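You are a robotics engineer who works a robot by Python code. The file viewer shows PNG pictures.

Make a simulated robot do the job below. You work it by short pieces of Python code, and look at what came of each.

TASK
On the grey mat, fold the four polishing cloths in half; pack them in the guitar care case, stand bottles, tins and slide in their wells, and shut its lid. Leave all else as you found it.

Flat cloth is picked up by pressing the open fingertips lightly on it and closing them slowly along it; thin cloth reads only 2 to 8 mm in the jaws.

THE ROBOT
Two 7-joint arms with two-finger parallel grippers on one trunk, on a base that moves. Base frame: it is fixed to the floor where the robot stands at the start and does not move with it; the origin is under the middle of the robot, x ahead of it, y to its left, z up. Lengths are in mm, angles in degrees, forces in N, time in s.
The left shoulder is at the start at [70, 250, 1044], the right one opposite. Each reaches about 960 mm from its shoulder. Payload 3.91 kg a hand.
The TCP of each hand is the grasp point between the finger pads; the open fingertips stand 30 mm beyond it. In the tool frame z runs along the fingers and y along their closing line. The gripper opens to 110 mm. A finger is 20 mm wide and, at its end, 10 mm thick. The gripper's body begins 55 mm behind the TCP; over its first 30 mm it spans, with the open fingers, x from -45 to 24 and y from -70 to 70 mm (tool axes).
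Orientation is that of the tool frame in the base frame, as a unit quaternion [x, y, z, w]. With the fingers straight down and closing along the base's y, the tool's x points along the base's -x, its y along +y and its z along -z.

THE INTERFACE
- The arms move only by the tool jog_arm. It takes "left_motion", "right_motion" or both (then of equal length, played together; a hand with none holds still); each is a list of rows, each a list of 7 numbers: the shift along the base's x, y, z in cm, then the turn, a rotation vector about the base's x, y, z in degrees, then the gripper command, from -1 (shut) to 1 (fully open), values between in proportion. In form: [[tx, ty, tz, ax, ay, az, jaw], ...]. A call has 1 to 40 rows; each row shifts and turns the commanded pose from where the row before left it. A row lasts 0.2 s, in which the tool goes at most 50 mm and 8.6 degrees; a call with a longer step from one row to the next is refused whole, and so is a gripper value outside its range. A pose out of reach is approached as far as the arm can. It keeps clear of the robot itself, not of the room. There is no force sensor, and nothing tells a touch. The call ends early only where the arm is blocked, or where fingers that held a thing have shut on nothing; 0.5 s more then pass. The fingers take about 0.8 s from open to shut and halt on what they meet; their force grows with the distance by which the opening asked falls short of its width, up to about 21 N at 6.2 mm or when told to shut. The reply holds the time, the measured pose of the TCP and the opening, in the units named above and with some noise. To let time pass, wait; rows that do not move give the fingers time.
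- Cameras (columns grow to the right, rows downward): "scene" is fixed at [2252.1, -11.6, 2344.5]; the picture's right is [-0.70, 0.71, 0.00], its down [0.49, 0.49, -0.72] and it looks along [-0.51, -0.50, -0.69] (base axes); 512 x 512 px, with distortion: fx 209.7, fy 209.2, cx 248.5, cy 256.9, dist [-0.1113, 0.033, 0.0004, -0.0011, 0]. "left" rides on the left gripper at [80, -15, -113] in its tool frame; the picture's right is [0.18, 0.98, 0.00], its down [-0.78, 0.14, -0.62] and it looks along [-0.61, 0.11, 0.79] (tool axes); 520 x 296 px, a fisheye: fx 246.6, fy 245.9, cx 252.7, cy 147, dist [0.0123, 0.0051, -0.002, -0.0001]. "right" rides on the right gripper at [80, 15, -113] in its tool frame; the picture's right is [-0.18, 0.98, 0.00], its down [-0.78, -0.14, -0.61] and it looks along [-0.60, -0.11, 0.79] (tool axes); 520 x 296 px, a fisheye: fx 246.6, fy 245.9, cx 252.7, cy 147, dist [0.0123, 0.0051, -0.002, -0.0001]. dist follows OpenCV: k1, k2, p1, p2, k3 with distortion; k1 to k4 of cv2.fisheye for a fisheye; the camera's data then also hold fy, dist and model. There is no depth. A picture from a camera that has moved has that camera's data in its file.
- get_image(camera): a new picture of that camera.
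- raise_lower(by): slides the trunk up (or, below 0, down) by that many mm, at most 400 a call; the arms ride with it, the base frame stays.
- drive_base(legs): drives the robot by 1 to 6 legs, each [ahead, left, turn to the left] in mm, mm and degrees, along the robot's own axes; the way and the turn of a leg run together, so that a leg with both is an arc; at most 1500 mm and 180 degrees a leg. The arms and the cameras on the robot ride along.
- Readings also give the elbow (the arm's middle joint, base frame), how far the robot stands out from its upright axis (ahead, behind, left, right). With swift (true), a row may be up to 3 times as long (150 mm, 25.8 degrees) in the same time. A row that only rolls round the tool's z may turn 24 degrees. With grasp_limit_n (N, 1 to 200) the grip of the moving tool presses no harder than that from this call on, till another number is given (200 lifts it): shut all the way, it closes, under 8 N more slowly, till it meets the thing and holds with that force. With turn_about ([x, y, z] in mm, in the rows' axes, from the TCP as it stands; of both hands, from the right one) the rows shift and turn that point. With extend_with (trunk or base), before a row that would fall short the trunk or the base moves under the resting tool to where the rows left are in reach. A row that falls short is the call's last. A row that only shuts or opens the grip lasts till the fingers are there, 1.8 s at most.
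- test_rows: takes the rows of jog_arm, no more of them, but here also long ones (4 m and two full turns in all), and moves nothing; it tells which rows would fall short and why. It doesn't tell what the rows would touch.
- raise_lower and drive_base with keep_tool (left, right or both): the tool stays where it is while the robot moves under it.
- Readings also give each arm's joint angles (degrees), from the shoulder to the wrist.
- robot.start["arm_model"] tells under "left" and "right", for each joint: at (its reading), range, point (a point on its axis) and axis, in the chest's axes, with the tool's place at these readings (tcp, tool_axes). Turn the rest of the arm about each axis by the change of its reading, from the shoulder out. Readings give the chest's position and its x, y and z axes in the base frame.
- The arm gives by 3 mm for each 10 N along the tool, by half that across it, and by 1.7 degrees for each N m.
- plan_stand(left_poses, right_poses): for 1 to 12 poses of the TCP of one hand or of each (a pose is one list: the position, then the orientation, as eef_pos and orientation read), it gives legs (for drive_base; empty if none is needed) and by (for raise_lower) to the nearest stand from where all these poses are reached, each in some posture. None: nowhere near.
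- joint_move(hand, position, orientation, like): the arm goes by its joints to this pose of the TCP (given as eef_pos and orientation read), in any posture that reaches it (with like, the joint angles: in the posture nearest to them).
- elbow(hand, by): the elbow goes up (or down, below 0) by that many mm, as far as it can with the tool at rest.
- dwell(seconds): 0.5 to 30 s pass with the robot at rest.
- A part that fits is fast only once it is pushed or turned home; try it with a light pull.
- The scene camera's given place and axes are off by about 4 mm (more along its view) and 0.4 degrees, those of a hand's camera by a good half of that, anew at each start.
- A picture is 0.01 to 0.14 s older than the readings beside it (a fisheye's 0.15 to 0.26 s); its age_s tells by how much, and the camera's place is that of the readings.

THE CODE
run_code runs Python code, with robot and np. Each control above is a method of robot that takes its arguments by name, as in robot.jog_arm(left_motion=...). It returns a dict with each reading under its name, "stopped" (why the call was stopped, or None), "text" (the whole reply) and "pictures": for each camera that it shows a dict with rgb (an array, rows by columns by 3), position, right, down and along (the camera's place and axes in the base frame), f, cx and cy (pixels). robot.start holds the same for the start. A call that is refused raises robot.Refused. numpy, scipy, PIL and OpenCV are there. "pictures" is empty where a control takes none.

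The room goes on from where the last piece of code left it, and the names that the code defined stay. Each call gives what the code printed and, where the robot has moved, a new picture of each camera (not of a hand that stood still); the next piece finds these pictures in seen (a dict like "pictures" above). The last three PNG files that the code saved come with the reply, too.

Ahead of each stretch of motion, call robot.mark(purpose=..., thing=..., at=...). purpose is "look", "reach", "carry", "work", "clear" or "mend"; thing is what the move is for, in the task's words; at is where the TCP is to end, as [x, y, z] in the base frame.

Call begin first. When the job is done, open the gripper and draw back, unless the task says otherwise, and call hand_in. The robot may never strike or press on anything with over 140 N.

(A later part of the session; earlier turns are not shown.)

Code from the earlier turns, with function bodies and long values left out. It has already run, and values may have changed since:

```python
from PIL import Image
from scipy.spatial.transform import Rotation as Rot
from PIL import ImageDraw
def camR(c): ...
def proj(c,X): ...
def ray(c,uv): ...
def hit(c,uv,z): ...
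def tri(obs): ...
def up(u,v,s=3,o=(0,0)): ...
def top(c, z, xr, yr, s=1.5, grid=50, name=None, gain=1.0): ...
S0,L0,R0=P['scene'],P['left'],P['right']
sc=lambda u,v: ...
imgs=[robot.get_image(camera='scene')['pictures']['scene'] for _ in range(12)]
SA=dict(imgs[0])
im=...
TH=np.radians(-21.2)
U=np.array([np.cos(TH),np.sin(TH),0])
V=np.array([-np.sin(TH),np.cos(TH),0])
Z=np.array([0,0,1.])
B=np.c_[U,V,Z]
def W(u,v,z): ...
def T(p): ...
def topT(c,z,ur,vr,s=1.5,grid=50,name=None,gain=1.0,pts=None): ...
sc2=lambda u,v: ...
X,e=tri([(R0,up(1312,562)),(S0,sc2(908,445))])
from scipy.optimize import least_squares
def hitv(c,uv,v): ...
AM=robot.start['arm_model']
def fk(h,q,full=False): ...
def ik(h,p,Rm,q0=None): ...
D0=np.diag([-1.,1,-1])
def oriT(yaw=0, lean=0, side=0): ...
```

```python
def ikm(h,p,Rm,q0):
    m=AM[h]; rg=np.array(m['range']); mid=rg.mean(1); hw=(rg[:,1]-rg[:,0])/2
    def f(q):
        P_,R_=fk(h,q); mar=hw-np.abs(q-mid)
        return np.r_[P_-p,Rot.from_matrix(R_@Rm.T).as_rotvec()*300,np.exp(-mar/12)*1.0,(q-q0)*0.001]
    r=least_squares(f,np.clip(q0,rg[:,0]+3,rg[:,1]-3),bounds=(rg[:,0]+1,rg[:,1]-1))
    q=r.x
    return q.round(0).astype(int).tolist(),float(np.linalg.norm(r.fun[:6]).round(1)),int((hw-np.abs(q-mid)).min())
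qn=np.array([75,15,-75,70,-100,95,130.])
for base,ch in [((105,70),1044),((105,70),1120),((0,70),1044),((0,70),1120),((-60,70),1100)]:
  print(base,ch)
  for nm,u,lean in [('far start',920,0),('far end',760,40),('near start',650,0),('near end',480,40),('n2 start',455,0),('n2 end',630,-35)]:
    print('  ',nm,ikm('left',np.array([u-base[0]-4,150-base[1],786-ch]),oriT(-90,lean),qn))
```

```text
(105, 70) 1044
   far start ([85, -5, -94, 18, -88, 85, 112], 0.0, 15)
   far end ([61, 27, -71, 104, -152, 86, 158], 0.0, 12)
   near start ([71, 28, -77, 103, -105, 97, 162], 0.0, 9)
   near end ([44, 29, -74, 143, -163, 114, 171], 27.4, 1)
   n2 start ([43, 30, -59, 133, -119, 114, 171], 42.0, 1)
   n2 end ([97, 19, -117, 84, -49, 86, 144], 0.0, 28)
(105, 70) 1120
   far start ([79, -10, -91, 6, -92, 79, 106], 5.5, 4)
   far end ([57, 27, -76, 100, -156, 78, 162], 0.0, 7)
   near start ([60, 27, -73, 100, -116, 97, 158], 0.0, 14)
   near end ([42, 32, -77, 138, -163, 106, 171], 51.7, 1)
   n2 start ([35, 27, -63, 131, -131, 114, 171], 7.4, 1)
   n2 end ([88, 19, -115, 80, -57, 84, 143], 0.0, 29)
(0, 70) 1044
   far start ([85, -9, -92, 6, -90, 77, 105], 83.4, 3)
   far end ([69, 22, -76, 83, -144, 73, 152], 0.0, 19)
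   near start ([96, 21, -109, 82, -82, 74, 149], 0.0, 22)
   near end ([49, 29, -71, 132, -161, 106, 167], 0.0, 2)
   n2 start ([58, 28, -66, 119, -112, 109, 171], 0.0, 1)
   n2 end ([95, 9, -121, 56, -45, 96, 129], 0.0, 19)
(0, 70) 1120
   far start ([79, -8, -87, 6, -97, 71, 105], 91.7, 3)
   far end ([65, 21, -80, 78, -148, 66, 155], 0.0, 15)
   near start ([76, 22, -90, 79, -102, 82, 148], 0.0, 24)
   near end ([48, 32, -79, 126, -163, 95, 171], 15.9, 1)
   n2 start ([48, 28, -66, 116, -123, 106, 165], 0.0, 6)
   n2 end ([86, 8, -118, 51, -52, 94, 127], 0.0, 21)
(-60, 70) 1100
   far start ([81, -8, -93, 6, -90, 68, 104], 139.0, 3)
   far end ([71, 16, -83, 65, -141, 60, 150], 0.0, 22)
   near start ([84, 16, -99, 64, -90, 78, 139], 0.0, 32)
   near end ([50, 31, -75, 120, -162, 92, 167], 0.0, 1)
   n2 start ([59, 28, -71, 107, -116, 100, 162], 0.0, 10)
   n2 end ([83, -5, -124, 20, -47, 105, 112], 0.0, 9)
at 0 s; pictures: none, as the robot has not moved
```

```python
from scipy.spatial.transform import Slerp
from scipy.interpolate import PchipInterpolator
ST=dict(robot.start)
def upd(r):
    for k,v in r.items():
        if k!='pictures': ST[k]=v
    if r.get('stopped'): print('STOPPED',r['stopped'])
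    return r
def pose(h):
    return np.array(ST[h+'_eef_pos'])@B, B.T@Rot.from_quat(ST[h+'_orientation']).as_matrix()
def show():
    for h in ('left','right'):
        p,R=pose(h); print(h,p.round(1),'z',R[:,2].round(3),'x',R[:,0].round(2),'open',ST[h+'_opening'],'q',np.round(ST[h+'_joint angles']).astype(int).tolist(),'elb',T(ST[h+'_elbow']))
    x,y,hd=ST['robot x, y, heading']; print('base',T([x,y,0])[:2],round(hd-np.degrees(TH),1),'chest z',ST['chest position'][2],'t',ST['time'])
def leg(u,v,hd=0):
    x,y,h0=ST['robot x, y, heading']; d=W(u,v,0)[:2]-[x,y]; dh=np.degrees(TH)+hd-h0
    a=np.radians(h0+dh/2); s=np.sinc(np.radians(dh)/2/np.pi)
    return [float((d[0]*np.cos(a)+d[1]*np.sin(a))/s),float((-d[0]*np.sin(a)+d[1]*np.cos(a))/s),float(dh)]
def quatT(R): return Rot.from_matrix(B@R).as_quat().tolist()
jaw=lambda mm: float(np.clip(mm/55-1,-1,1))
CMD={}
def sync(h,op=None):
    p,R=pose(h); CMD[h]=[p,R,(CMD[h][2] if h in CMD else 110) if op is None else op]
def mkrows(h,wps):
    # wps: list of (n_rows, pos, R, opening) in table frame; smooth through the points
    p0,R0_,o0=CMD[h]; ts=[0]; ps=[p0]; Rs=[R0_]; os_=[o0]
    for n,p,R,o in wps:
        ts.append(ts[-1]+n); ps.append(ps[-1] if p is None else np.array(p,float)); Rs.append(Rs[-1] if R is None else R); os_.append(os_[-1] if o is None else o)
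    t=np.arange(ts[-1]+1)
    tt=np.r_[-1,ts,ts[-1]+1]
    Pp=PchipInterpolator(tt,np.array([ps[0]]+ps+[ps[-1]]))(t)
    Rr=Slerp(ts,Rot.from_matrix(Rs))(t); oo=np.interp(t,ts,os_)
    rows=[]
    for i in range(1,len(t)):
        rows.append(list(map(float,np.r_[B@(Pp[i]-Pp[i-1])/10,B@np.degrees((Rr[i]*Rr[i-1].inv()).as_rotvec()),jaw(oo[i])])))
    return rows,[ps[-1],Rs[-1],os_[-1]]
def go(left=None,right=None,test=False,**kw):
    a={}; ends={}
    for h,w in (('left',left),('right',right)):
        if w is not None: a[h+'_motion'],ends[h]=mkrows(h,w)
    n=max(len(r) for r in a.values())
    for k in a:
        while len(a[k])<n: a[k].append([0,0,0,0,0,0,a[k][-1][6]])
    if test:
        print({k:(len(r),np.linalg.norm(np.array(r)[:,:3],axis=1).max().round(1),np.linalg.norm(np.array(r)[:,3:6],axis=1).max().round(1)) for k,r in a.items()})
        r=robot.test_rows(**a); print(r['text']); return r
    r=upd(robot.jog_arm(**a,**kw))
    for h in ends:
        CMD[h]=ends[h]
        e=pose(h)[0]-CMD[h][0]; print(h,'err',e.round(1),'rot',np.degrees(Rot.from_matrix(pose(h)[1]@CMD[h][1].T).as_rotvec()).round(1),'open',ST[h+'_opening'])
        if r.get('stopped'): sync(h)
    return r
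def mark(p,t,at): robot.mark(purpose=p,thing=t,at=[float(x) for x in W(*at)])
mark('reach','purple polishing cloth',(650,140,900))
r=upd(robot.drive_base(legs=[leg(-30,70)])); show()
sync('left');sync('right')
go(left=[(11,(645,145,900),oriT(-90),40)],test=True)
```

```text
left [469.5   4.7 967. ] z [ 0.007  0.005 -1.   ] x [-1.    0.   -0.01] open 110.1 q [96, 10, -79, 98, -83, 101, -91] elb [ 437.5  368.1 1087.1]
right [  63.2 -614.8  926.6] z [ 0.    0.01 -1.  ] x [-1.    0.01 -0.  ] open 110.1 q [102, 31, 79, 117, 78, 90, 32] elb [ 365.5 -406.2 1119. ]
base [-28.4  67.9] -0.4 chest z 1044.0 t 1.8
{'left_motion': (11, np.float64(3.2), np.float64(8.2))}
left hand would fall short: row 8, 9, 10, 11 (row 8: joint 7 at its end (1 is at the shoulder); short by 24.0 mm and 7.0 degrees; another posture of the arm reaches the last pose; with extend_with the robot looks for a place from which the rows are in reach)
at 2 s; pictures: scene, right, left
```

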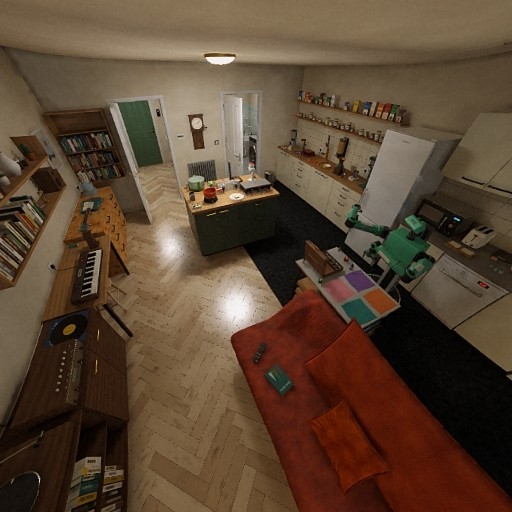

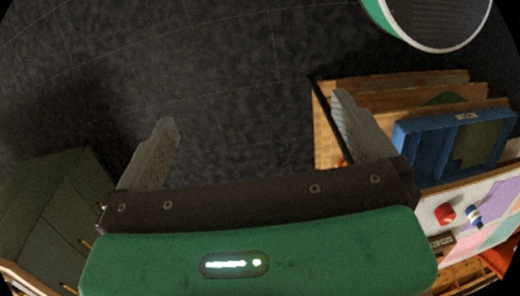

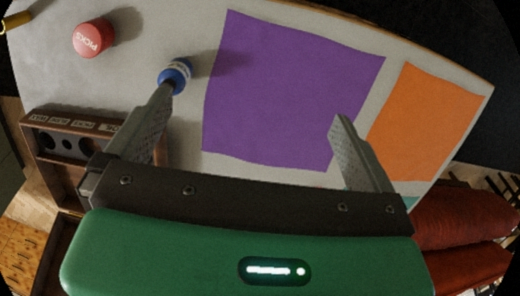

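```python
L1,R1=seen['left'],seen['right']
Image.fromarray(L1['rgb']).resize((1560,888),Image.LANCZOS).save('l.png')
topT(L1,757,(380,900),(-450,480),s=1.6,name='t1.png',gain=1.3)
def chestp(p):
    return np.array(ST['chest axes'])@(W(*p)-np.array(ST['chest position']))
def like(h,p,R,q0=qn):
    return ikm(h,chestp(p),np.array(ST['chest axes'])@B@R,np.array(q0,float))
ql=like('left',(645,145,900),oriT(-90)); qr=like('right',(635,-10,900),oriT(90)); print(ql,qr)
mark('reach','purple polishing cloth',(645,145,900))
r=upd(robot.joint_move(hand='left',position=W(645,145,900).tolist(),orientation=quatT(oriT(-90)),like=ql[0])); show()
```

```text
([107, 19, -111, 77, -71, 80, 144], 0.0, 28) ([108, 19, -111, 79, -70, 79, 145], 0.0, 27)
left [645.1 144.8 900.2] z [-0.003 -0.001 -1.   ] x [ 0.  1. -0.] open 110.1 q [107, 19, -111, 78, -71, 80, 144] elb [ 411.   431.  1153.1]
right [  63.6 -614.6  926.6] z [ 0.    0.01 -1.  ] x [-1.    0.01 -0.  ] open 110.1 q [102, 31, 79, 117, 78, 90, 32] elb [ 365.8 -406.2 1120.2]
base [-28.4  67.9] -0.4 chest z 1045.1 t 7.6
at 8 s; pictures: scene, left, l.png, t1.png
```

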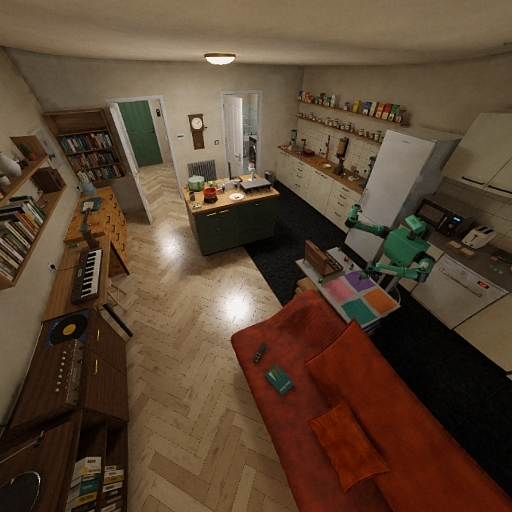

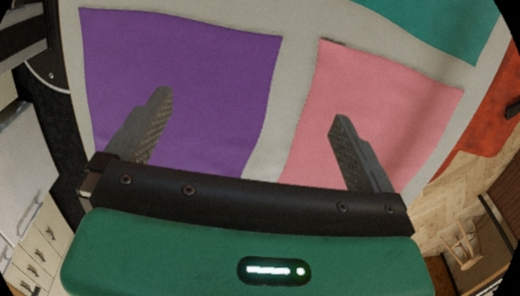

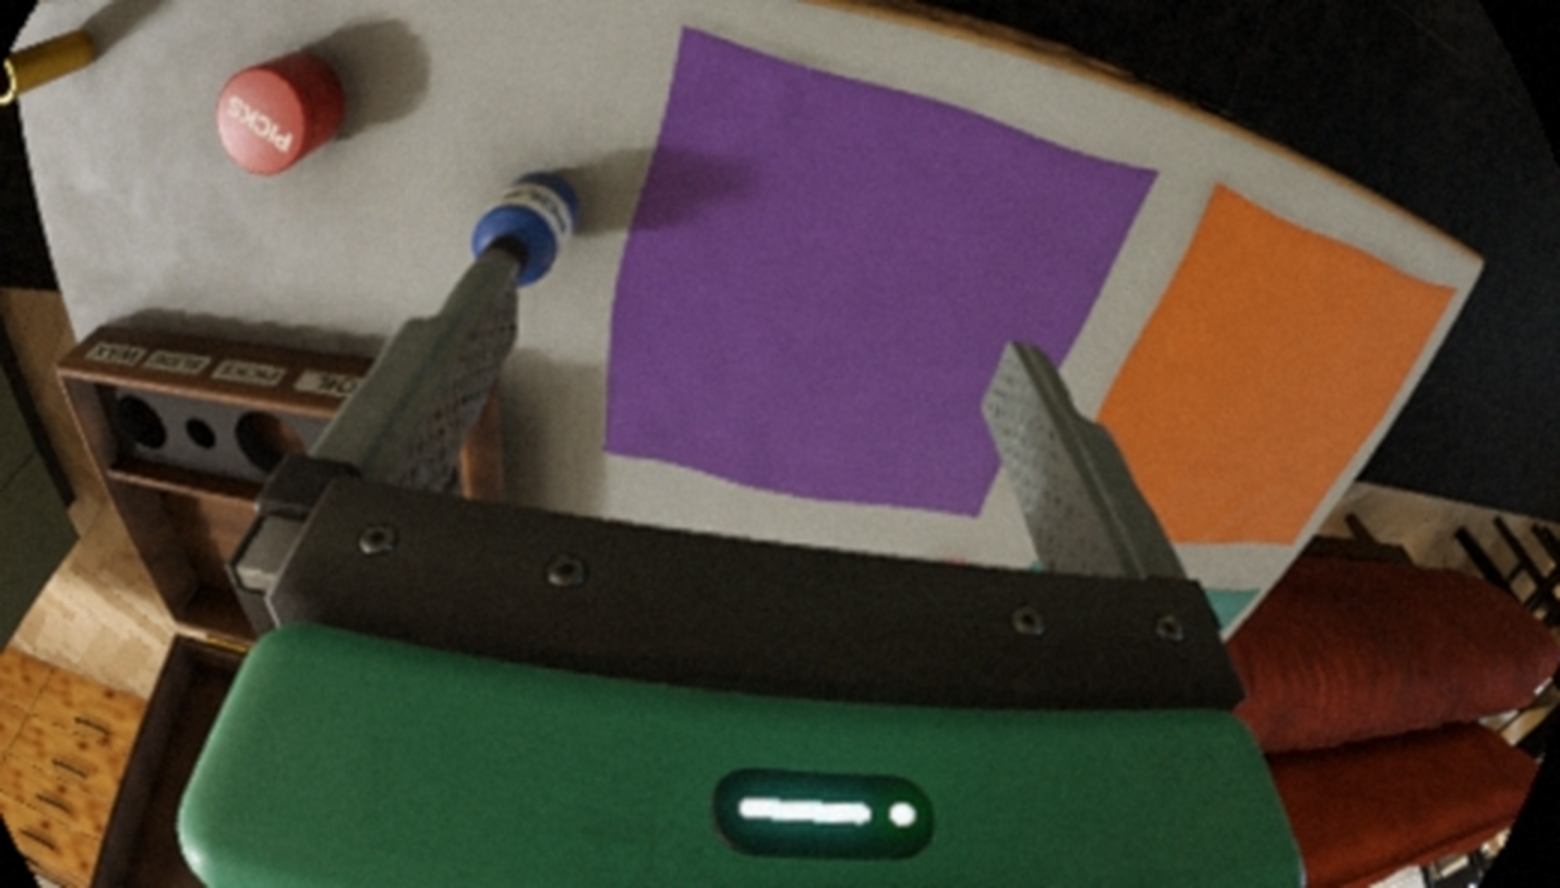

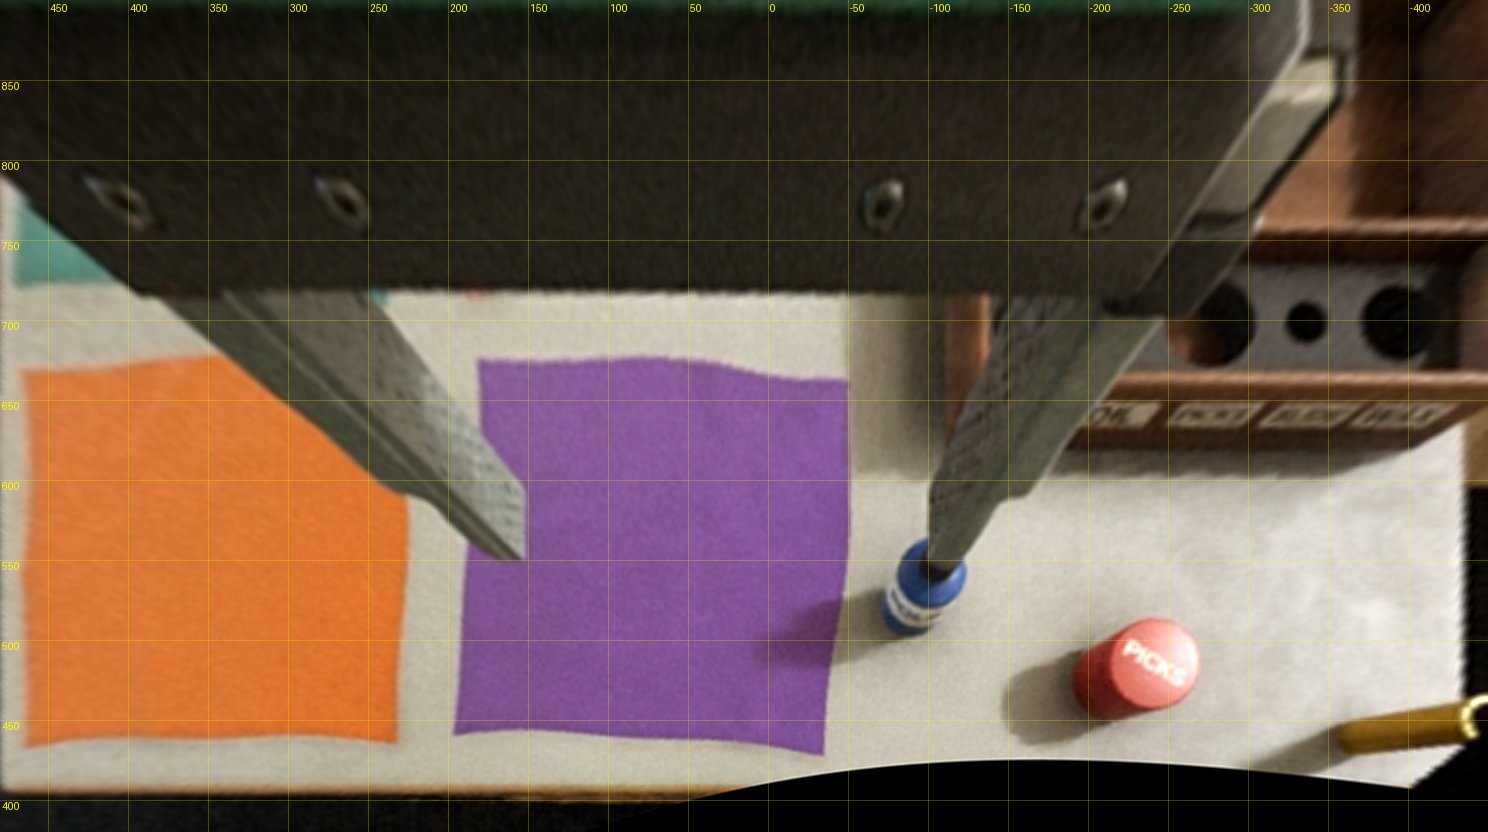

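```python
L2=seen['left']
mark('reach','purple polishing cloth',(635,-15,930))
try:
    r=upd(robot.joint_move(hand='right',position=W(635,-15,930).tolist(),orientation=quatT(oriT(90)),like=qr[0])); show()
except robot.Refused as e: print(e)
```

```text
it found no way there; nothing moved
at 8 s; pictures: scene
```

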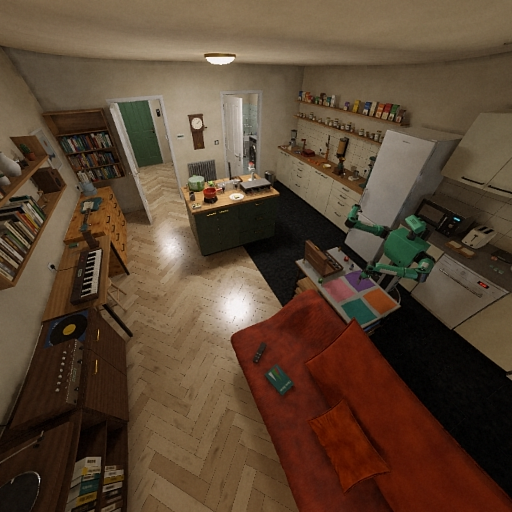

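```python
qf=np.array([100,19,-100,79,100,-80,-35.])
done=False
for p in [(635,-15,930),(600,-60,960),(560,-200,980)]:
    q=like('right',p,oriT(90),qf); print(q)
    try:
        mark('reach','purple polishing cloth',p)
        r=upd(robot.joint_move(hand='right',position=W(*p).tolist(),orientation=quatT(oriT(90)),like=q[0])); show(); done=True; break
    except robot.Refused as e: print(p,e)
```

```text
([109, 20, -109, 79, 110, -82, -36], 0.0, 33)
(635, -15, 930) it found no way there; nothing moved
([115, 28, -111, 88, 112, -83, -35], 0.0, 32)
(600, -60, 960) it found no way there; nothing moved
([121, 46, -114, 99, 110, -86, -43], 0.0, 28)
(560, -200, 980) it found no way there; nothing moved
at 8 s; pictures: scene
```

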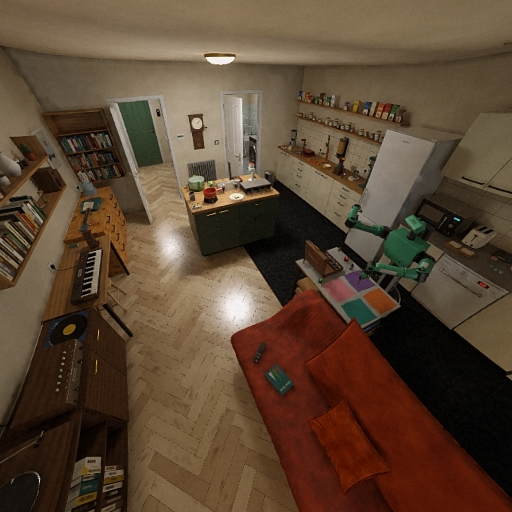

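```python
from scipy.optimize import differential_evolution
CA=np.array(ST['chest axes']); CP=np.array(ST['chest position'])
def fkT(h,q):
    p,R,pts=fk(h,q,True); A=B.T@np.array(ST['chest axes']).T; o=np.array(ST['chest position'])@B
    return A@p+o,A@R,pts@A.T+o
qs=np.array(ST['right_joint angles']); qe=np.array(like('right',(635,-15,930),oriT(90),qf)[0],float)
def boxd(p,lo,hi): return np.linalg.norm(np.maximum(0,np.maximum(np.array(lo)-p,p-np.array(hi))))
def seg(qa,qb,n=9):
    pa=fkT('right',qa)[0]; pb=fkT('right',qb)[0]; dev=0; sink=0; cl=1e9; L=0; pl=pa
    for t in np.linspace(0,1,n):
        p,R,pts=fkT('right',qa+(qb-qa)*t); L+=np.linalg.norm(p-pl); pl=p
        s=np.clip((p-pa)@(pb-pa)/((pb-pa)@(pb-pa)),0,1); dev=max(dev,np.linalg.norm(p-pa-s*(pb-pa))); sink=max(sink,min(pa[2],pb[2])-p[2])
        for x in [pts[3],(pts[3]+pts[5])/2,pts[5],p,p-R[:,2]*100]:
            cl=min(cl,boxd(x,(408,-435,0),(1005,480,825)),boxd(x,(870,-400,0),(1000,-110,1080)),boxd(x,(560,115,860),(730,260,1150))-20,boxd(x,(-200,-120,0),(120,260,1300))-20)
    return dev,sink,cl,L
def cost(q):
    c=0
    for a,b in ((qs,q),(q,qe)):
        dev,sink,cl,L=seg(a,b); c+=L+np.abs(a-b).max()*2+np.abs(a-b).sum()*.5+20*(max(0,dev-165)+max(0,sink-25)+max(0,95-cl))
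    return c
from scipy.optimize import minimize
best=None
for x0 in ([40,50,0,80,90,0,0],[60,50,-10,50,60,0,0],[20,40,0,100,30,-30,0]):
    r=minimize(cost,np.array(x0,float),method='Powell',bounds=[(-40,140),(-10,120),(-100,100),(10,130),(-140,140),(-100,100),(-150,150)],options=dict(maxfev=700,xtol=.5))
    print(r.x.round(),round(r.fun),np.round(seg(qs,r.x)),np.round(seg(r.x,qe)),fkT('right',r.x)[0].round(),fkT('right',r.x)[1][:,2].round(2),fkT('right',r.x)[2][3].round())
    if best is None or r.fun<best.fun: best=r
```

```text
[ 40.  71.  26. 121.  90.  -0. -36.] 6753 [ 331.    0.  214. 1023.] [165.   0.  61. 912.] [ 283. -378. 1472.] [0.26 0.36 0.89] [ 131. -565.  966.]
[109.  50. -32. 129.  -2. -63. -34.] 6992 [ 345.    0.  122. 1149.] [188.   0.  95. 884.] [ 251. -219. 1561.] [ 0.33 -0.02  0.94] [ 287. -483. 1147.]
[ 58.  58.  -8. 129. -46. -31. -36.] 6916 [ 342.    0.  206. 1081.] [188.   0.  95. 804.] [ 363. -299. 1430.] [0.2  0.09 0.98] [ 235. -519.  948.]
at 8 s; pictures: none, as the robot has not moved
```

```python
def fkv(h,Q):
    m=AM[h]; n=len(Q); R=np.tile(np.eye(3),(n,1,1)); t=np.zeros((n,3)); pts=[]
    for i in range(7):
        a=np.array(m['axis'][i]); a=a/np.linalg.norm(a); p=np.array(m['point'][i]); pts.append(R@p+t)
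        K=np.array([[0,-a[2],a[1]],[a[2],0,-a[0]],[-a[1],a[0],0]]); an=np.radians(Q[:,i]-m['at'][i])[:,None,None]
        Ri=np.eye(3)+np.sin(an)*K+(1-np.cos(an))*(K@K)
        t=t+np.einsum('nij,nj->ni',R,p-Ri@p); R=R@Ri
    A=B.T@np.array(ST['chest axes']).T; o=np.array(ST['chest position'])@B
    return (R@np.array(m['tcp'])+t)@A.T+o, pts[3]@A.T+o, pts[5]@A.T+o
def boxv(p,lo,hi): return np.linalg.norm(np.maximum(0,np.maximum(np.array(lo)-p,p-np.array(hi))),axis=1)
def segv(Qa,Qb,n=9):
    pa=fkv('right',Qa)[0]; pb=fkv('right',Qb)[0]; N=len(pa); dev=np.zeros(N); sink=np.zeros(N); cl=np.full(N,1e9); L=np.zeros(N); pl=pa
    for t in np.linspace(0,1,n):
        p,e,w=fkv('right',Qa+(Qb-Qa)*t); L+=np.linalg.norm(p-pl,axis=1); pl=p
        s=np.clip(((p-pa)*(pb-pa)).sum(1)/((pb-pa)**2).sum(1),0,1); dev=np.maximum(dev,np.linalg.norm(p-pa-s[:,None]*(pb-pa),axis=1)); sink=np.maximum(sink,np.minimum(pa[:,2],pb[:,2])-p[:,2])
        for x in [e,(e+w)/2,w,p,(p+w)/2]:
            cl=np.min([cl,boxv(x,(408,-435,0),(1005,480,825)),boxv(x,(870,-400,0),(1000,-110,1080)),boxv(x,(560,115,860),(730,260,1150)),boxv(x,(-200,-120,0),(120,260,1300))],0)
    return dev,sink,cl,L
rng=np.random.default_rng(0); rg=np.array(AM['right']['range'])
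for qe_ in (qe,np.array(qr[0],float)):
    def costv(Q):
        c=0; out=[]
        for a,b in ((np.tile(qs,(len(Q),1)),Q),(Q,np.tile(qe_,(len(Q),1)))):
            dev,sink,cl,L=segv(a,b); out+= [dev,sink,cl,L]; c=c+L+np.abs(a-b).max(1)*2+np.abs(a-b).sum(1)*.5+20*(np.maximum(0,dev-175)+np.maximum(0,sink-30)+np.maximum(0,90-cl))
        return c,np.array(out).T
    Q=rng.uniform(rg[:,0]+8,rg[:,1]-8,(6000,7)); 
    for it in range(14):
        c,o=costv(Q); i=np.argsort(c)[:60]; Qb_=Q[i]; ob=o[i]; cb=c[i]
        Q=np.clip(np.r_[Qb_,Qb_[rng.integers(0,60,1200)]+rng.normal(0,18*0.82**it,(1200,7))],rg[:,0]+8,rg[:,1]-8)
    p,R,pts=fkT('right',Qb_[0]); print(Qb_[0].round(),cb[0].round(),ob[0].round(),p.round(),R[:,2].round(2),pts[3].round())
```

```text
[-15.  49.  88.  63. 156. -95. -31.] 3470.0 [ 174.    0.  124.  657.  183.    0.   76. 1152.] [ 137. -763. 1042.] [0.62 0.44 0.65] [ -24. -496.  805.]
[ 74.  53.  -8. 136.  -4. 107.  43.] 2239.0 [174.   0.  94. 621. 139.   0.  80. 689.] [ 134. -213. 1143.] [-0.55  0.33 -0.77] [ 282. -499.  996.]
at 8 s; pictures: none, as the robot has not moved
```

```python
SH=fkT('right',qs)[2][1]
def selfcl(Qa,Qb,n=9):
    d=np.full(len(Qa),1e9)
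    for t in np.linspace(0,1,n):
        p,e,w=fkv('right',Qa+(Qb-Qa)*t); tip=p+(p-w)*30/190
        for x in (tip,p-(p-w)*0.35):
            s=np.clip(((x-SH)*(e-SH)).sum(1)/((e-SH)**2).sum(1),0,1); d=np.minimum(d,np.linalg.norm(x-SH-s[:,None]*(e-SH),axis=1))
    return d
qe_=np.array(qr[0],float); cands=[]
for need in (140,170):
    def costv(Q):
        c=0; out=[]
        for a,b in ((np.tile(qs,(len(Q),1)),Q),(Q,np.tile(qe_,(len(Q),1)))):
            dev,sink,cl,L=segv(a,b); s=selfcl(a,b); out+= [dev,sink,cl,s,L]; c=c+L+np.abs(a-b).max(1)*2+np.abs(a-b).sum(1)*.5+20*(np.maximum(0,dev-185)+np.maximum(0,sink-30)+np.maximum(0,75-cl)+np.maximum(0,need-s))
        return c,np.array(out).T
    Q=np.clip(np.array([74,53,-8,130,-4,100,43])+rng.normal(0,30,(3000,7)),rg[:,0]+8,rg[:,1]-8)
    for it in range(14):
        c,o=costv(Q); i=np.argsort(c)[:40]; Qb_=Q[i]; ob=o[i]; cb=c[i]
        Q=np.clip(np.r_[Qb_,Qb_[rng.integers(0,40,800)]+rng.normal(0,15*0.82**it,(800,7))],rg[:,0]+8,rg[:,1]-8)
    p,R,pts=fkT('right',Qb_[0]); print(Qb_[0].round(),cb[0].round(),ob[0].round(),p.round(),R[:,2].round(2),pts[3].round()); cands.append(Qb_[0])
```

```text
[ 72.  45.  -9. 128.  -9. 107. 112.] 2032.0 [185.   0. 102. 144. 660. 141.   0.  76. 144. 660.] [ 184. -200. 1168.] [-0.63  0.41 -0.66] [ 319. -462.  974.]
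[ 62.  47.  -2. 122.  -3. 107.  60.] 2040.0 [184.   0. 147. 172. 643. 144.   0.  75. 172. 678.] [ 202. -242. 1185.] [-0.73  0.49 -0.47] [ 292. -475.  935.]
at 8 s; pictures: none, as the robot has not moved
```

```python
qm=cands[1]; p,R,pts=fkT('right',qm)
mark('reach','purple polishing cloth',(635,-15,930))
try:
    r=upd(robot.joint_move(hand='right',position=W(*p).tolist(),orientation=quatT(R),like=qm.tolist())); show()
    r=upd(robot.joint_move(hand='right',position=W(635,-15,930).tolist(),orientation=quatT(oriT(90)),like=qr[0])); show()
except robot.Refused as e: print(e)
```

```text
left [644.7 144.8 900.3] z [-0.003 -0.001 -1.   ] x [ 0.  1. -0.] open 110.1 q [108, 19, -111, 78, -70, 79, 144] elb [ 411.4  429.8 1153.8]
right [ 201.7 -241.8 1185.8] z [-0.731  0.493 -0.473] x [0.52 0.85 0.09] open 110.1 q [8, 115, 19, 123, 8, 110, -8] elb [  35.8 -542.9 1219.9]
base [-28.4  67.9] -0.4 chest z 1044.2 t 13.0
left [644.9 145.7 900.3] z [-0.003 -0.001 -1.   ] x [ 0.  1. -0.] open 110.1 q [108, 19, -111, 78, -70, 79, 144] elb [ 411.1  430.7 1155.1]
right [634.3 -14.9 929.5] z [-0.001  0.003 -1.   ] x [ 0. -1. -0.] open 110.1 q [110, 20, -109, 80, -70, 82, 145] elb [ 402.4 -304.8 1168. ]
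base [-28.3  68. ] -0.4 chest z 1044.1 t 18.5
at 19 s; pictures: scene, right
```

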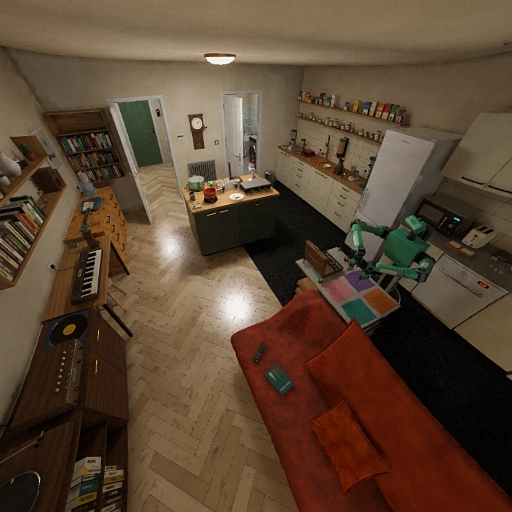

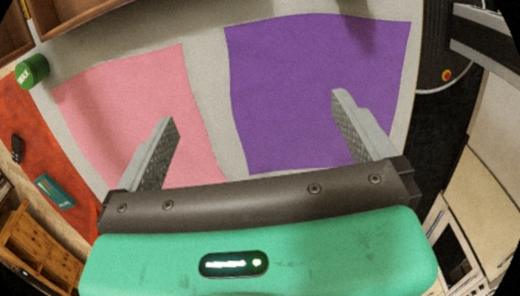

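```python
def pic(cam,n=4):
    ims=[robot.get_image(camera=cam)['pictures'][cam] for _ in range(n)]
    c=dict(ims[-1]); c['rgb']=np.mean([i['rgb'] for i in ims],0).astype(np.uint8)
    for k in ('position','right','down','along'): c[k]=np.mean([i[k] for i in ims],0)
    return c
def big(c,name,s=3,gain=1.0,box=None,pts=None):
    a=np.clip(c['rgb']*gain,0,255).astype(np.uint8); I=Image.fromarray(a); o=(0,0)
    if box: I=I.crop(box); o=box[:2]
    I=I.resize((I.width*s,I.height*s),Image.BICUBIC)
    if pts is not None:
        D=ImageDraw.Draw(I)
        for uv in proj(c,[W(*p) for p in pts]):
            x=(uv[0]-o[0]+.5)*s-.5; y=(uv[1]-o[1]+.5)*s-.5; D.ellipse([x-3,y-3,x+3,y+3],outline=(0,255,255))
    if name: I.save(name)
    return I
def tips(h,op=None):
    p,R=pose(h); o=ST[h+'_opening']/2
    return [p+R@np.array([x,s*y,z]) for s in (-1,1) for x,y,z in ((0,o,30),(0,o+10,30),(10,o,0),(-10,o,0))]
L3=pic('left'); R3=pic('right')
big(L3,'l.png',gain=1.4,pts=tips('left')); big(R3,'r.png',pts=tips('right'))
a=topT(L3,757,(400,980),(-120,260),s=1.8,gain=1.4); b=topT(R3,757,(400,980),(-120,260),s=1.8)
def side(*ims,name='t1.png'):
    I=Image.new('RGB',(sum(i.width for i in ims),max(i.height for i in ims))); x=0
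    for i in ims: I.paste(i,(x,0)); x+=i.width
    I.save(name)
side(a,b)
```

```text
at 19 s; pictures: l.png, r.png, t1.png
```

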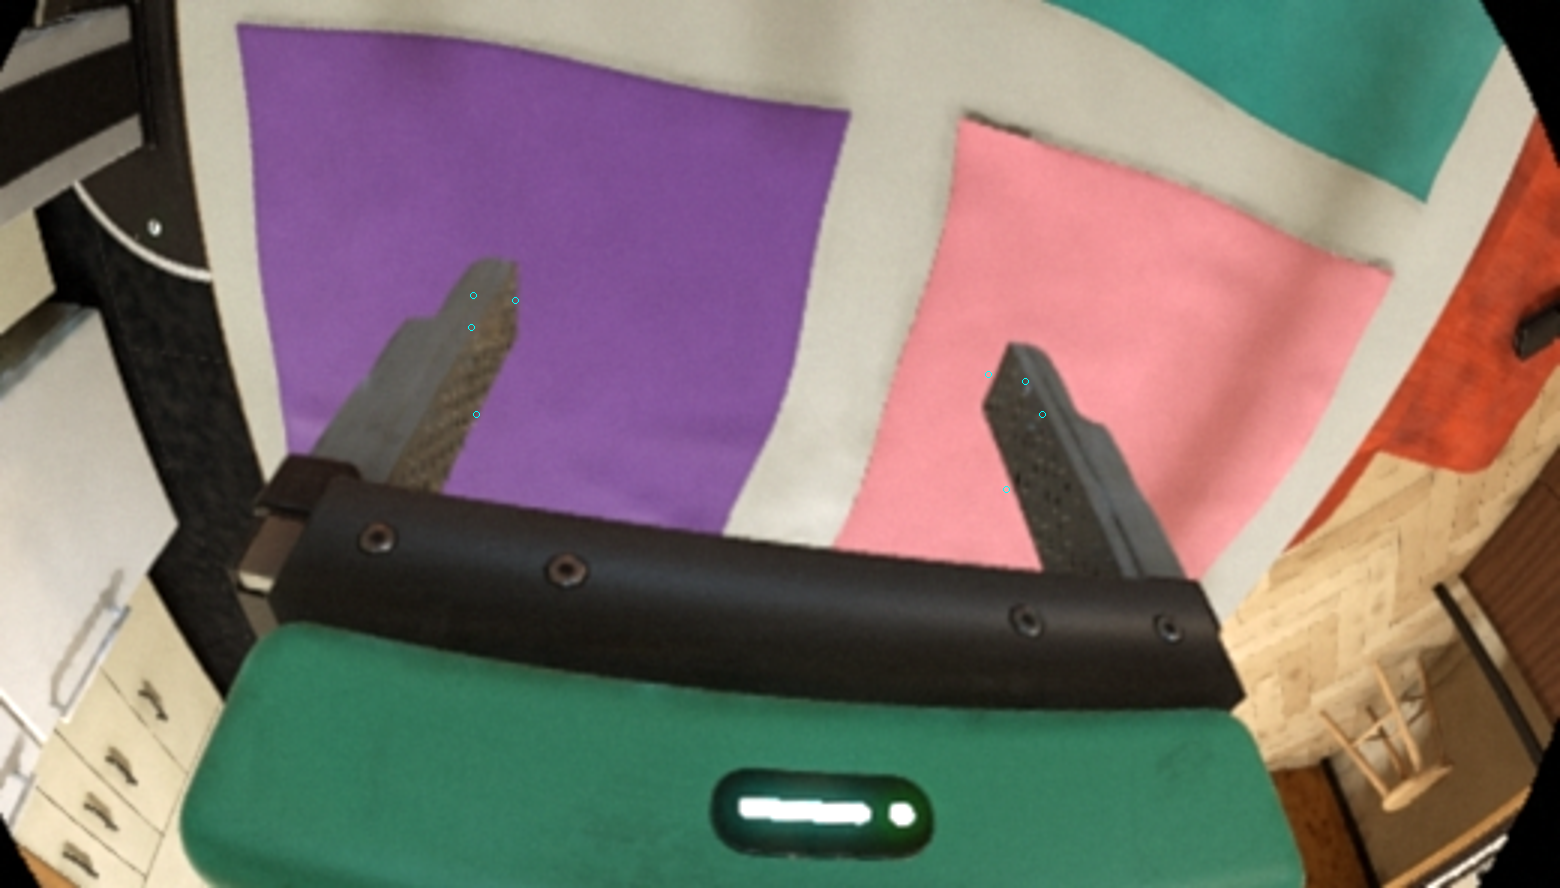

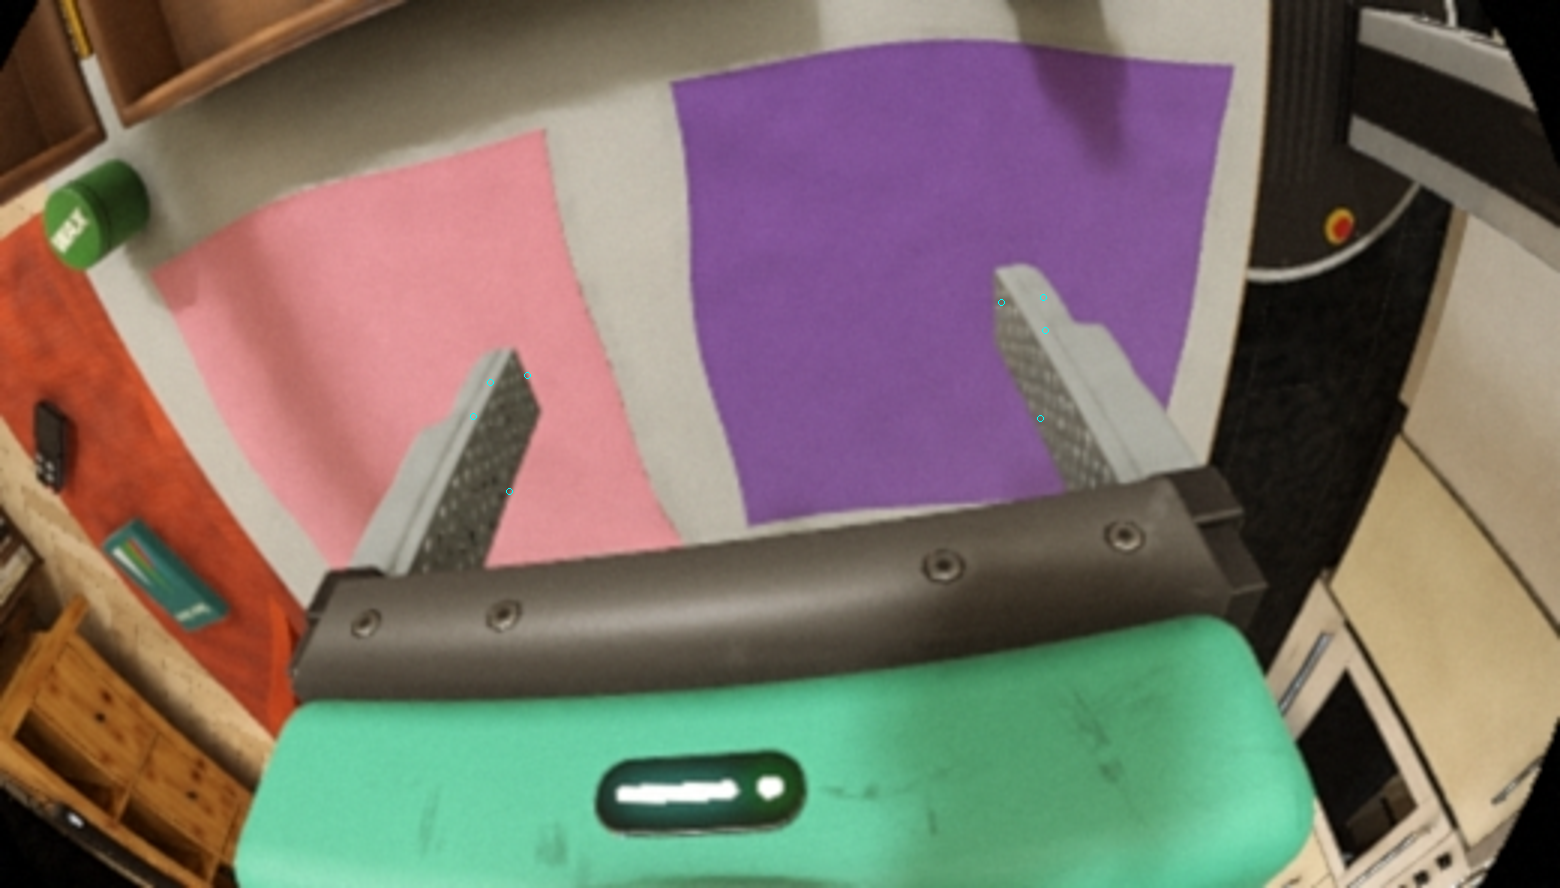

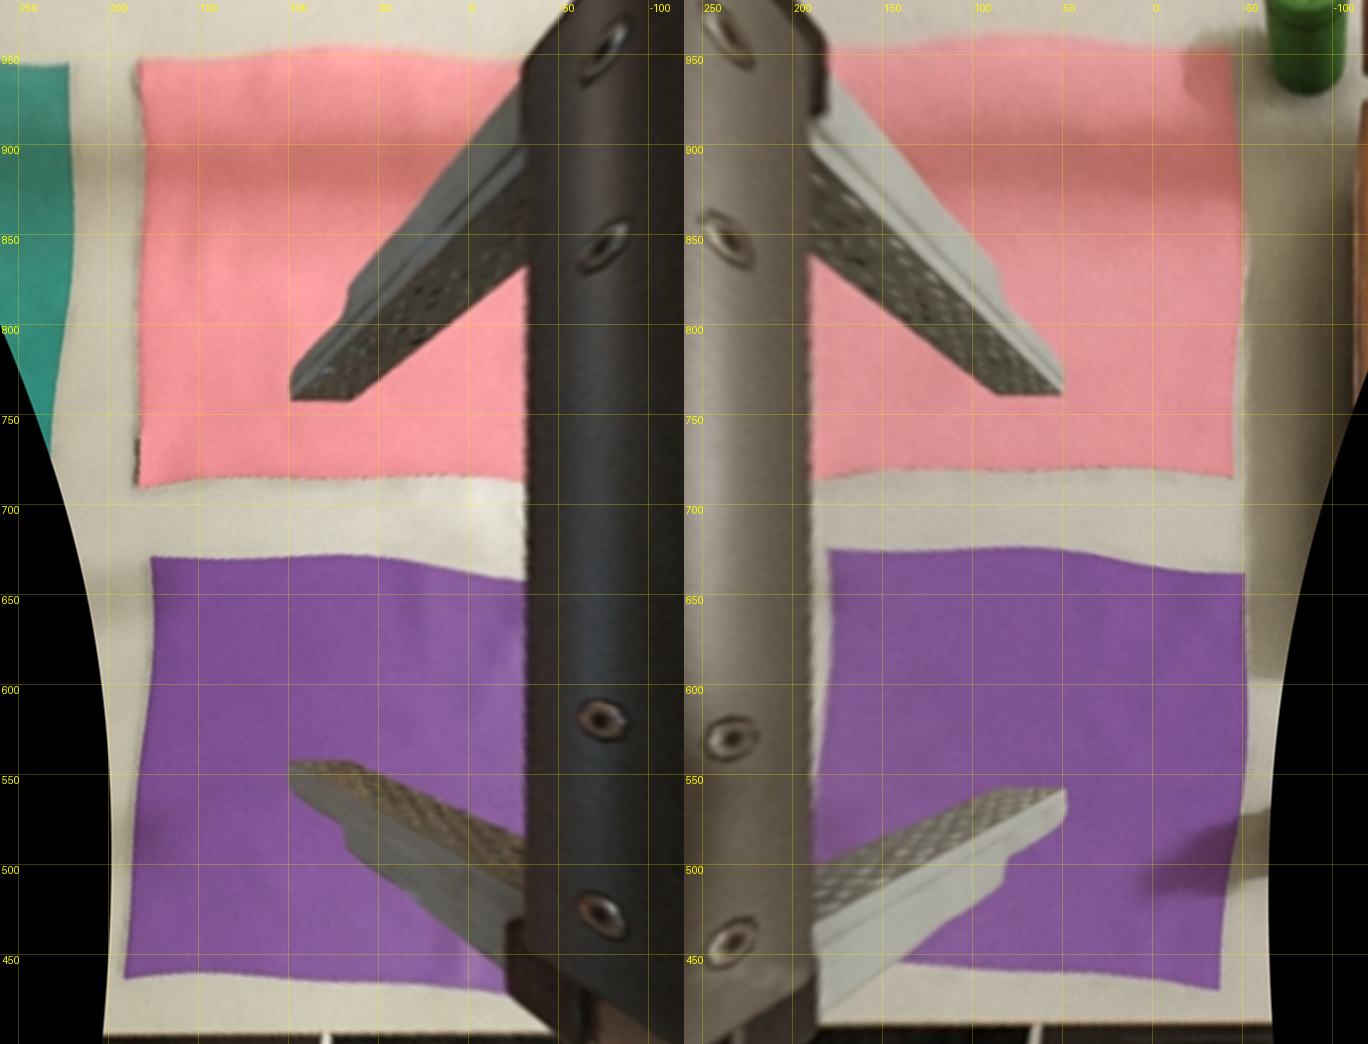

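```python
def triT(obs):
    X,e=tri(obs); return T(X),[float(x) for x in e]
print('far-left',triT([(L1,up(978,517)),(L3,up(851,111))]),triT([(L0,up(672,463)),(L3,up(851,111))]),triT([(R3,up(749,525)),(L3,up(851,111))]))
print('near-left',triT([(L1,up(1159,171)),(L3,up(237,23))]),triT([(L0,up(950,133)),(L3,up(237,23))]))
print('far-right',triT([(L1,up(606,451)),(R3,up(671,82))]),'near-right',triT([(L1,up(683,26)),(R3,up(1234,65))]))
print('pink nl',triT([(L0,up(653,508)),(L3,up(959,120))]))
sync('left');sync('right')
def fw(yaw,v,u0,u1): return [(6,(u0,v,790),oriT(yaw),28),(4,(u0-50,v,850),oriT(yaw,8),0),(4,(u0-110,v,860),oriT(yaw,20),0),(5,(u1,v,795),oriT(yaw,35),0)]
go(left=fw(-90,142,650,465),right=fw(90,-15,644,460),test=True)
```

```text
far-left (array([669.7, 178.1, 763.7]), [0.2, 0.4]) (array([669.8, 178.1, 761.2]), [0.6, 0.9]) (array([672.3, 176.9, 759.6]), [1.0, 1.6])
near-left (array([440.4, 192.7, 762.4]), [0.5, 0.7]) (array([439.4, 192.5, 760.8]), [0.5, 0.5])
far-right (array([661.9, -49.8, 756. ]), [0.8, 1.2]) near-right (array([428.1, -35.6, 753.9]), [0.9, 0.8])
pink nl (array([706.6, 184.1, 762.3]), [0.7, 1.2])
{'left_motion': (19, np.float64(2.7), np.float64(3.0)), 'right_motion': (19, np.float64(3.4), np.float64(3.0))}
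every row is in reach
at 19 s; pictures: scene
```

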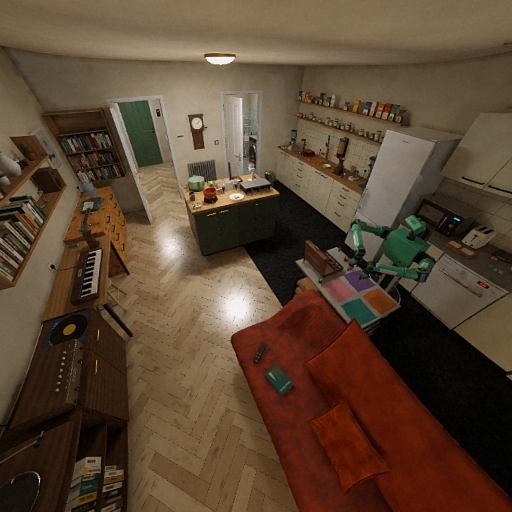

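```python
mark('reach','purple polishing cloth',(649,142,802))
go(left=[(7,(649,142,802),oriT(-90),32)],right=[(7,(642,-15,802),oriT(90),32)]); show()
L4=pic('left'); R4=pic('right')
big(L4,'l.png',gain=1.4,pts=tips('left')); big(R4,'r.png',pts=tips('right'))
```

```text
left err [ 0.2 -0.4 -0.5] rot [ 0.2 -0.1  0.3] open 32.0
right err [ 0.  -0.2  0.2] rot [-0.1  0.1  0. ] open 32.3
left [649.2 141.6 801.5] z [ 0.002  0.003 -1.   ] x [-0.  1.  0.] open 32.0 q [100, 18, -114, 77, -76, 72, 145] elb [ 425.3  419.1 1104. ]
right [642.  -15.2 802.2] z [-0.001 -0.002 -1.   ] x [ 0. -1.  0.] open 32.3 q [100, 19, -113, 79, -76, 72, 146] elb [ 421.4 -295.7 1103. ]
base [-28.4  67.9] -0.4 chest z 1044.1 t 20.5
at 21 s; pictures: scene, right, left, l.png, r.png
```

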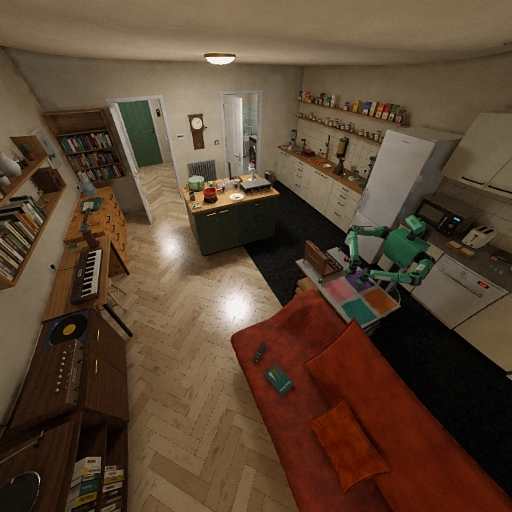

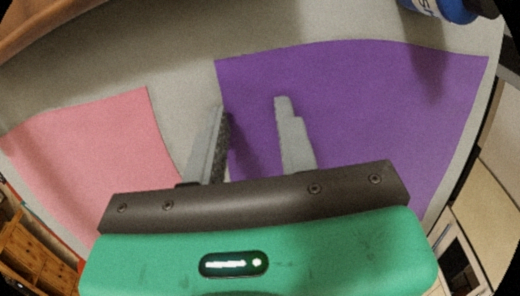

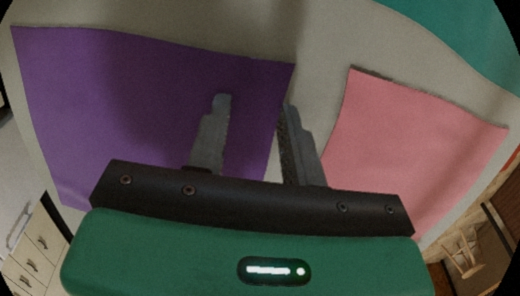

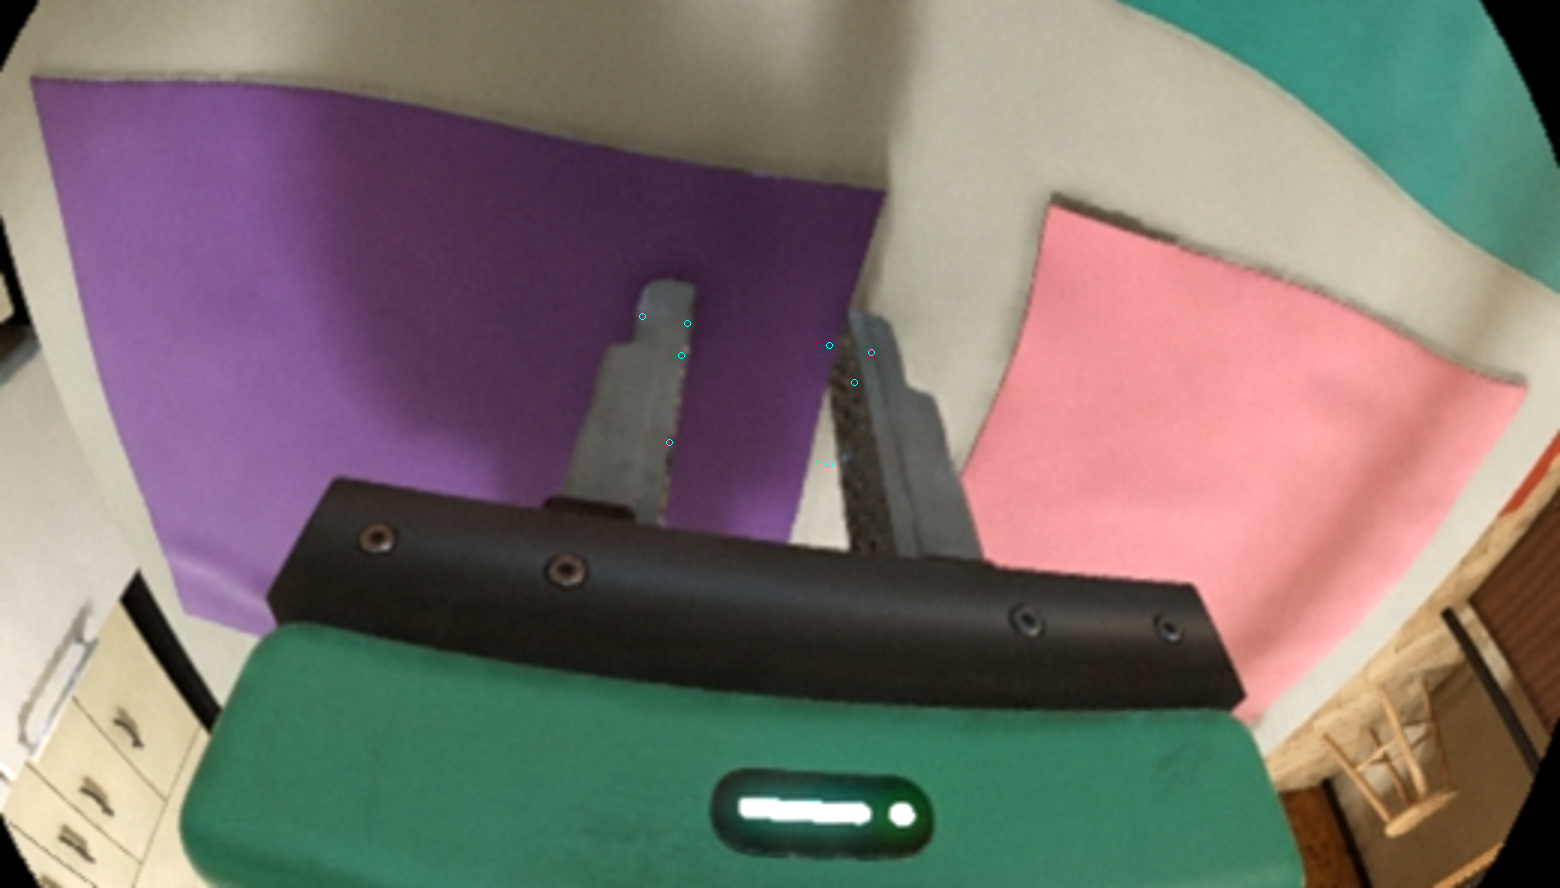

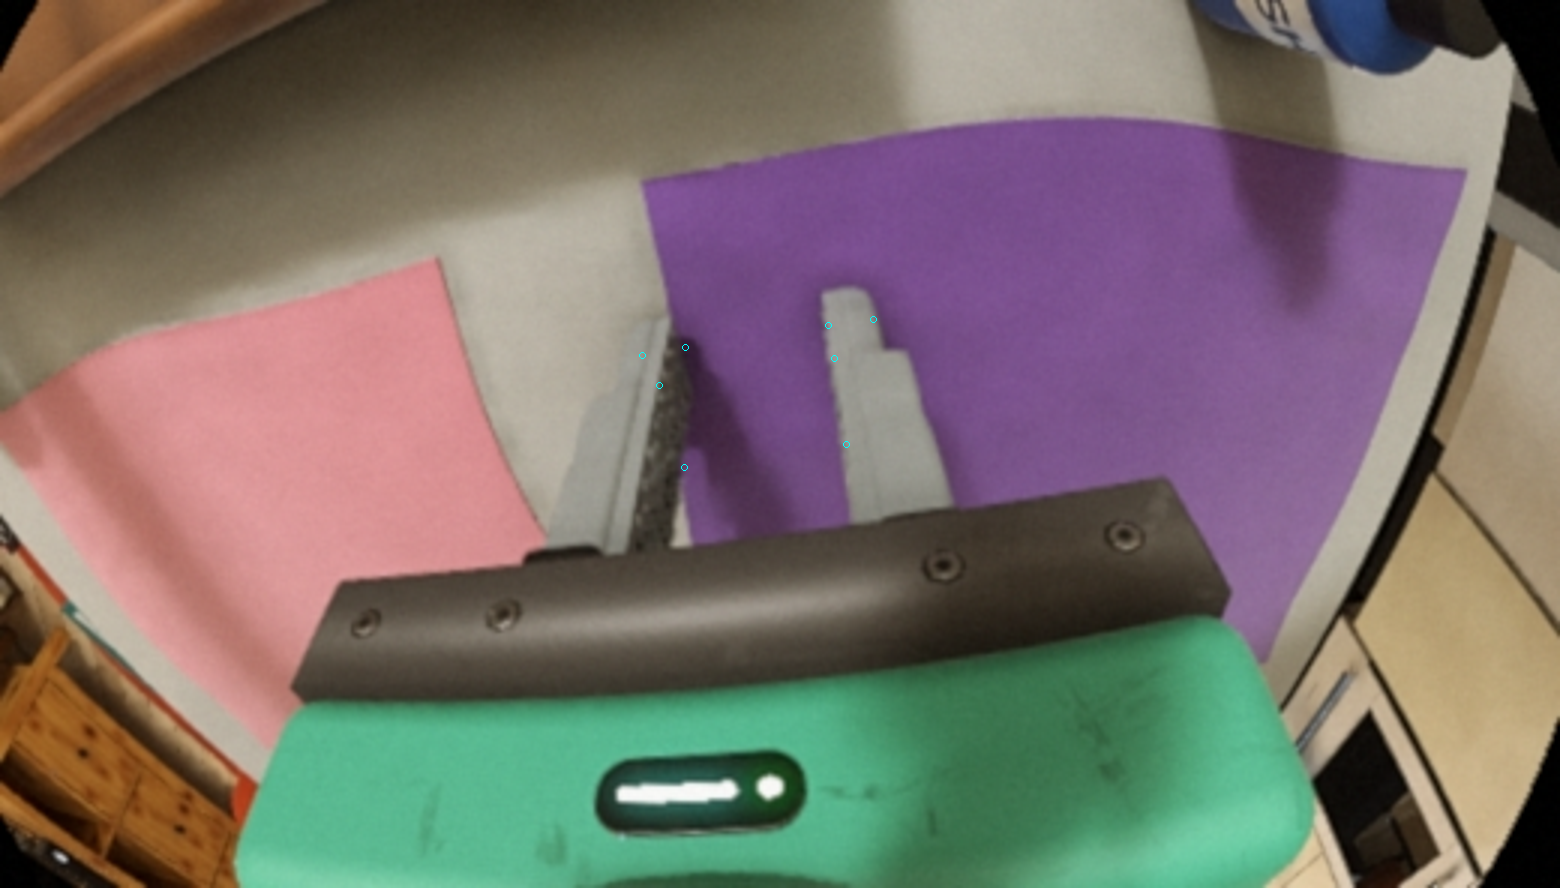

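```python
for a,b in [((851,111),(886,191)),((237,23),(31,76)),((959,120),(1050,205)),((1394,275),(1526,388))]: print('L',triT([(L3,up(*a)),(L4,up(*b))]))
for a,b in [((671,82),(641,181)),((1234,65),(1467,169)),((546,128),(439,257)),((749,525),(749,525))][:3]: print('R',triT([(R3,up(*a)),(R4,up(*b))]))
print(CMD['left'][0],CMD['right'][0])
```

```text
L (array([669.4, 178.4, 767.2]), [0.1, 0.2])
L (array([440.3, 191.9, 761.3]), [0.1, 0.1])
L (array([706.6, 183.6, 765. ]), [0.1, 0.1])
L (array([945.7, 182.5, 758.4]), [0.3, 0.4])
R (array([660.6, -51.9, 760.9]), [0.1, 0.1])
R (array([431.2, -37.6, 759.1]), [0.0, 0.1])
R (array([711.9, -45.9, 762.5]), [0.1, 0.1])
[649. 142. 802.] [642. -15. 802.]
at 21 s; pictures: none, as the robot has not moved
```

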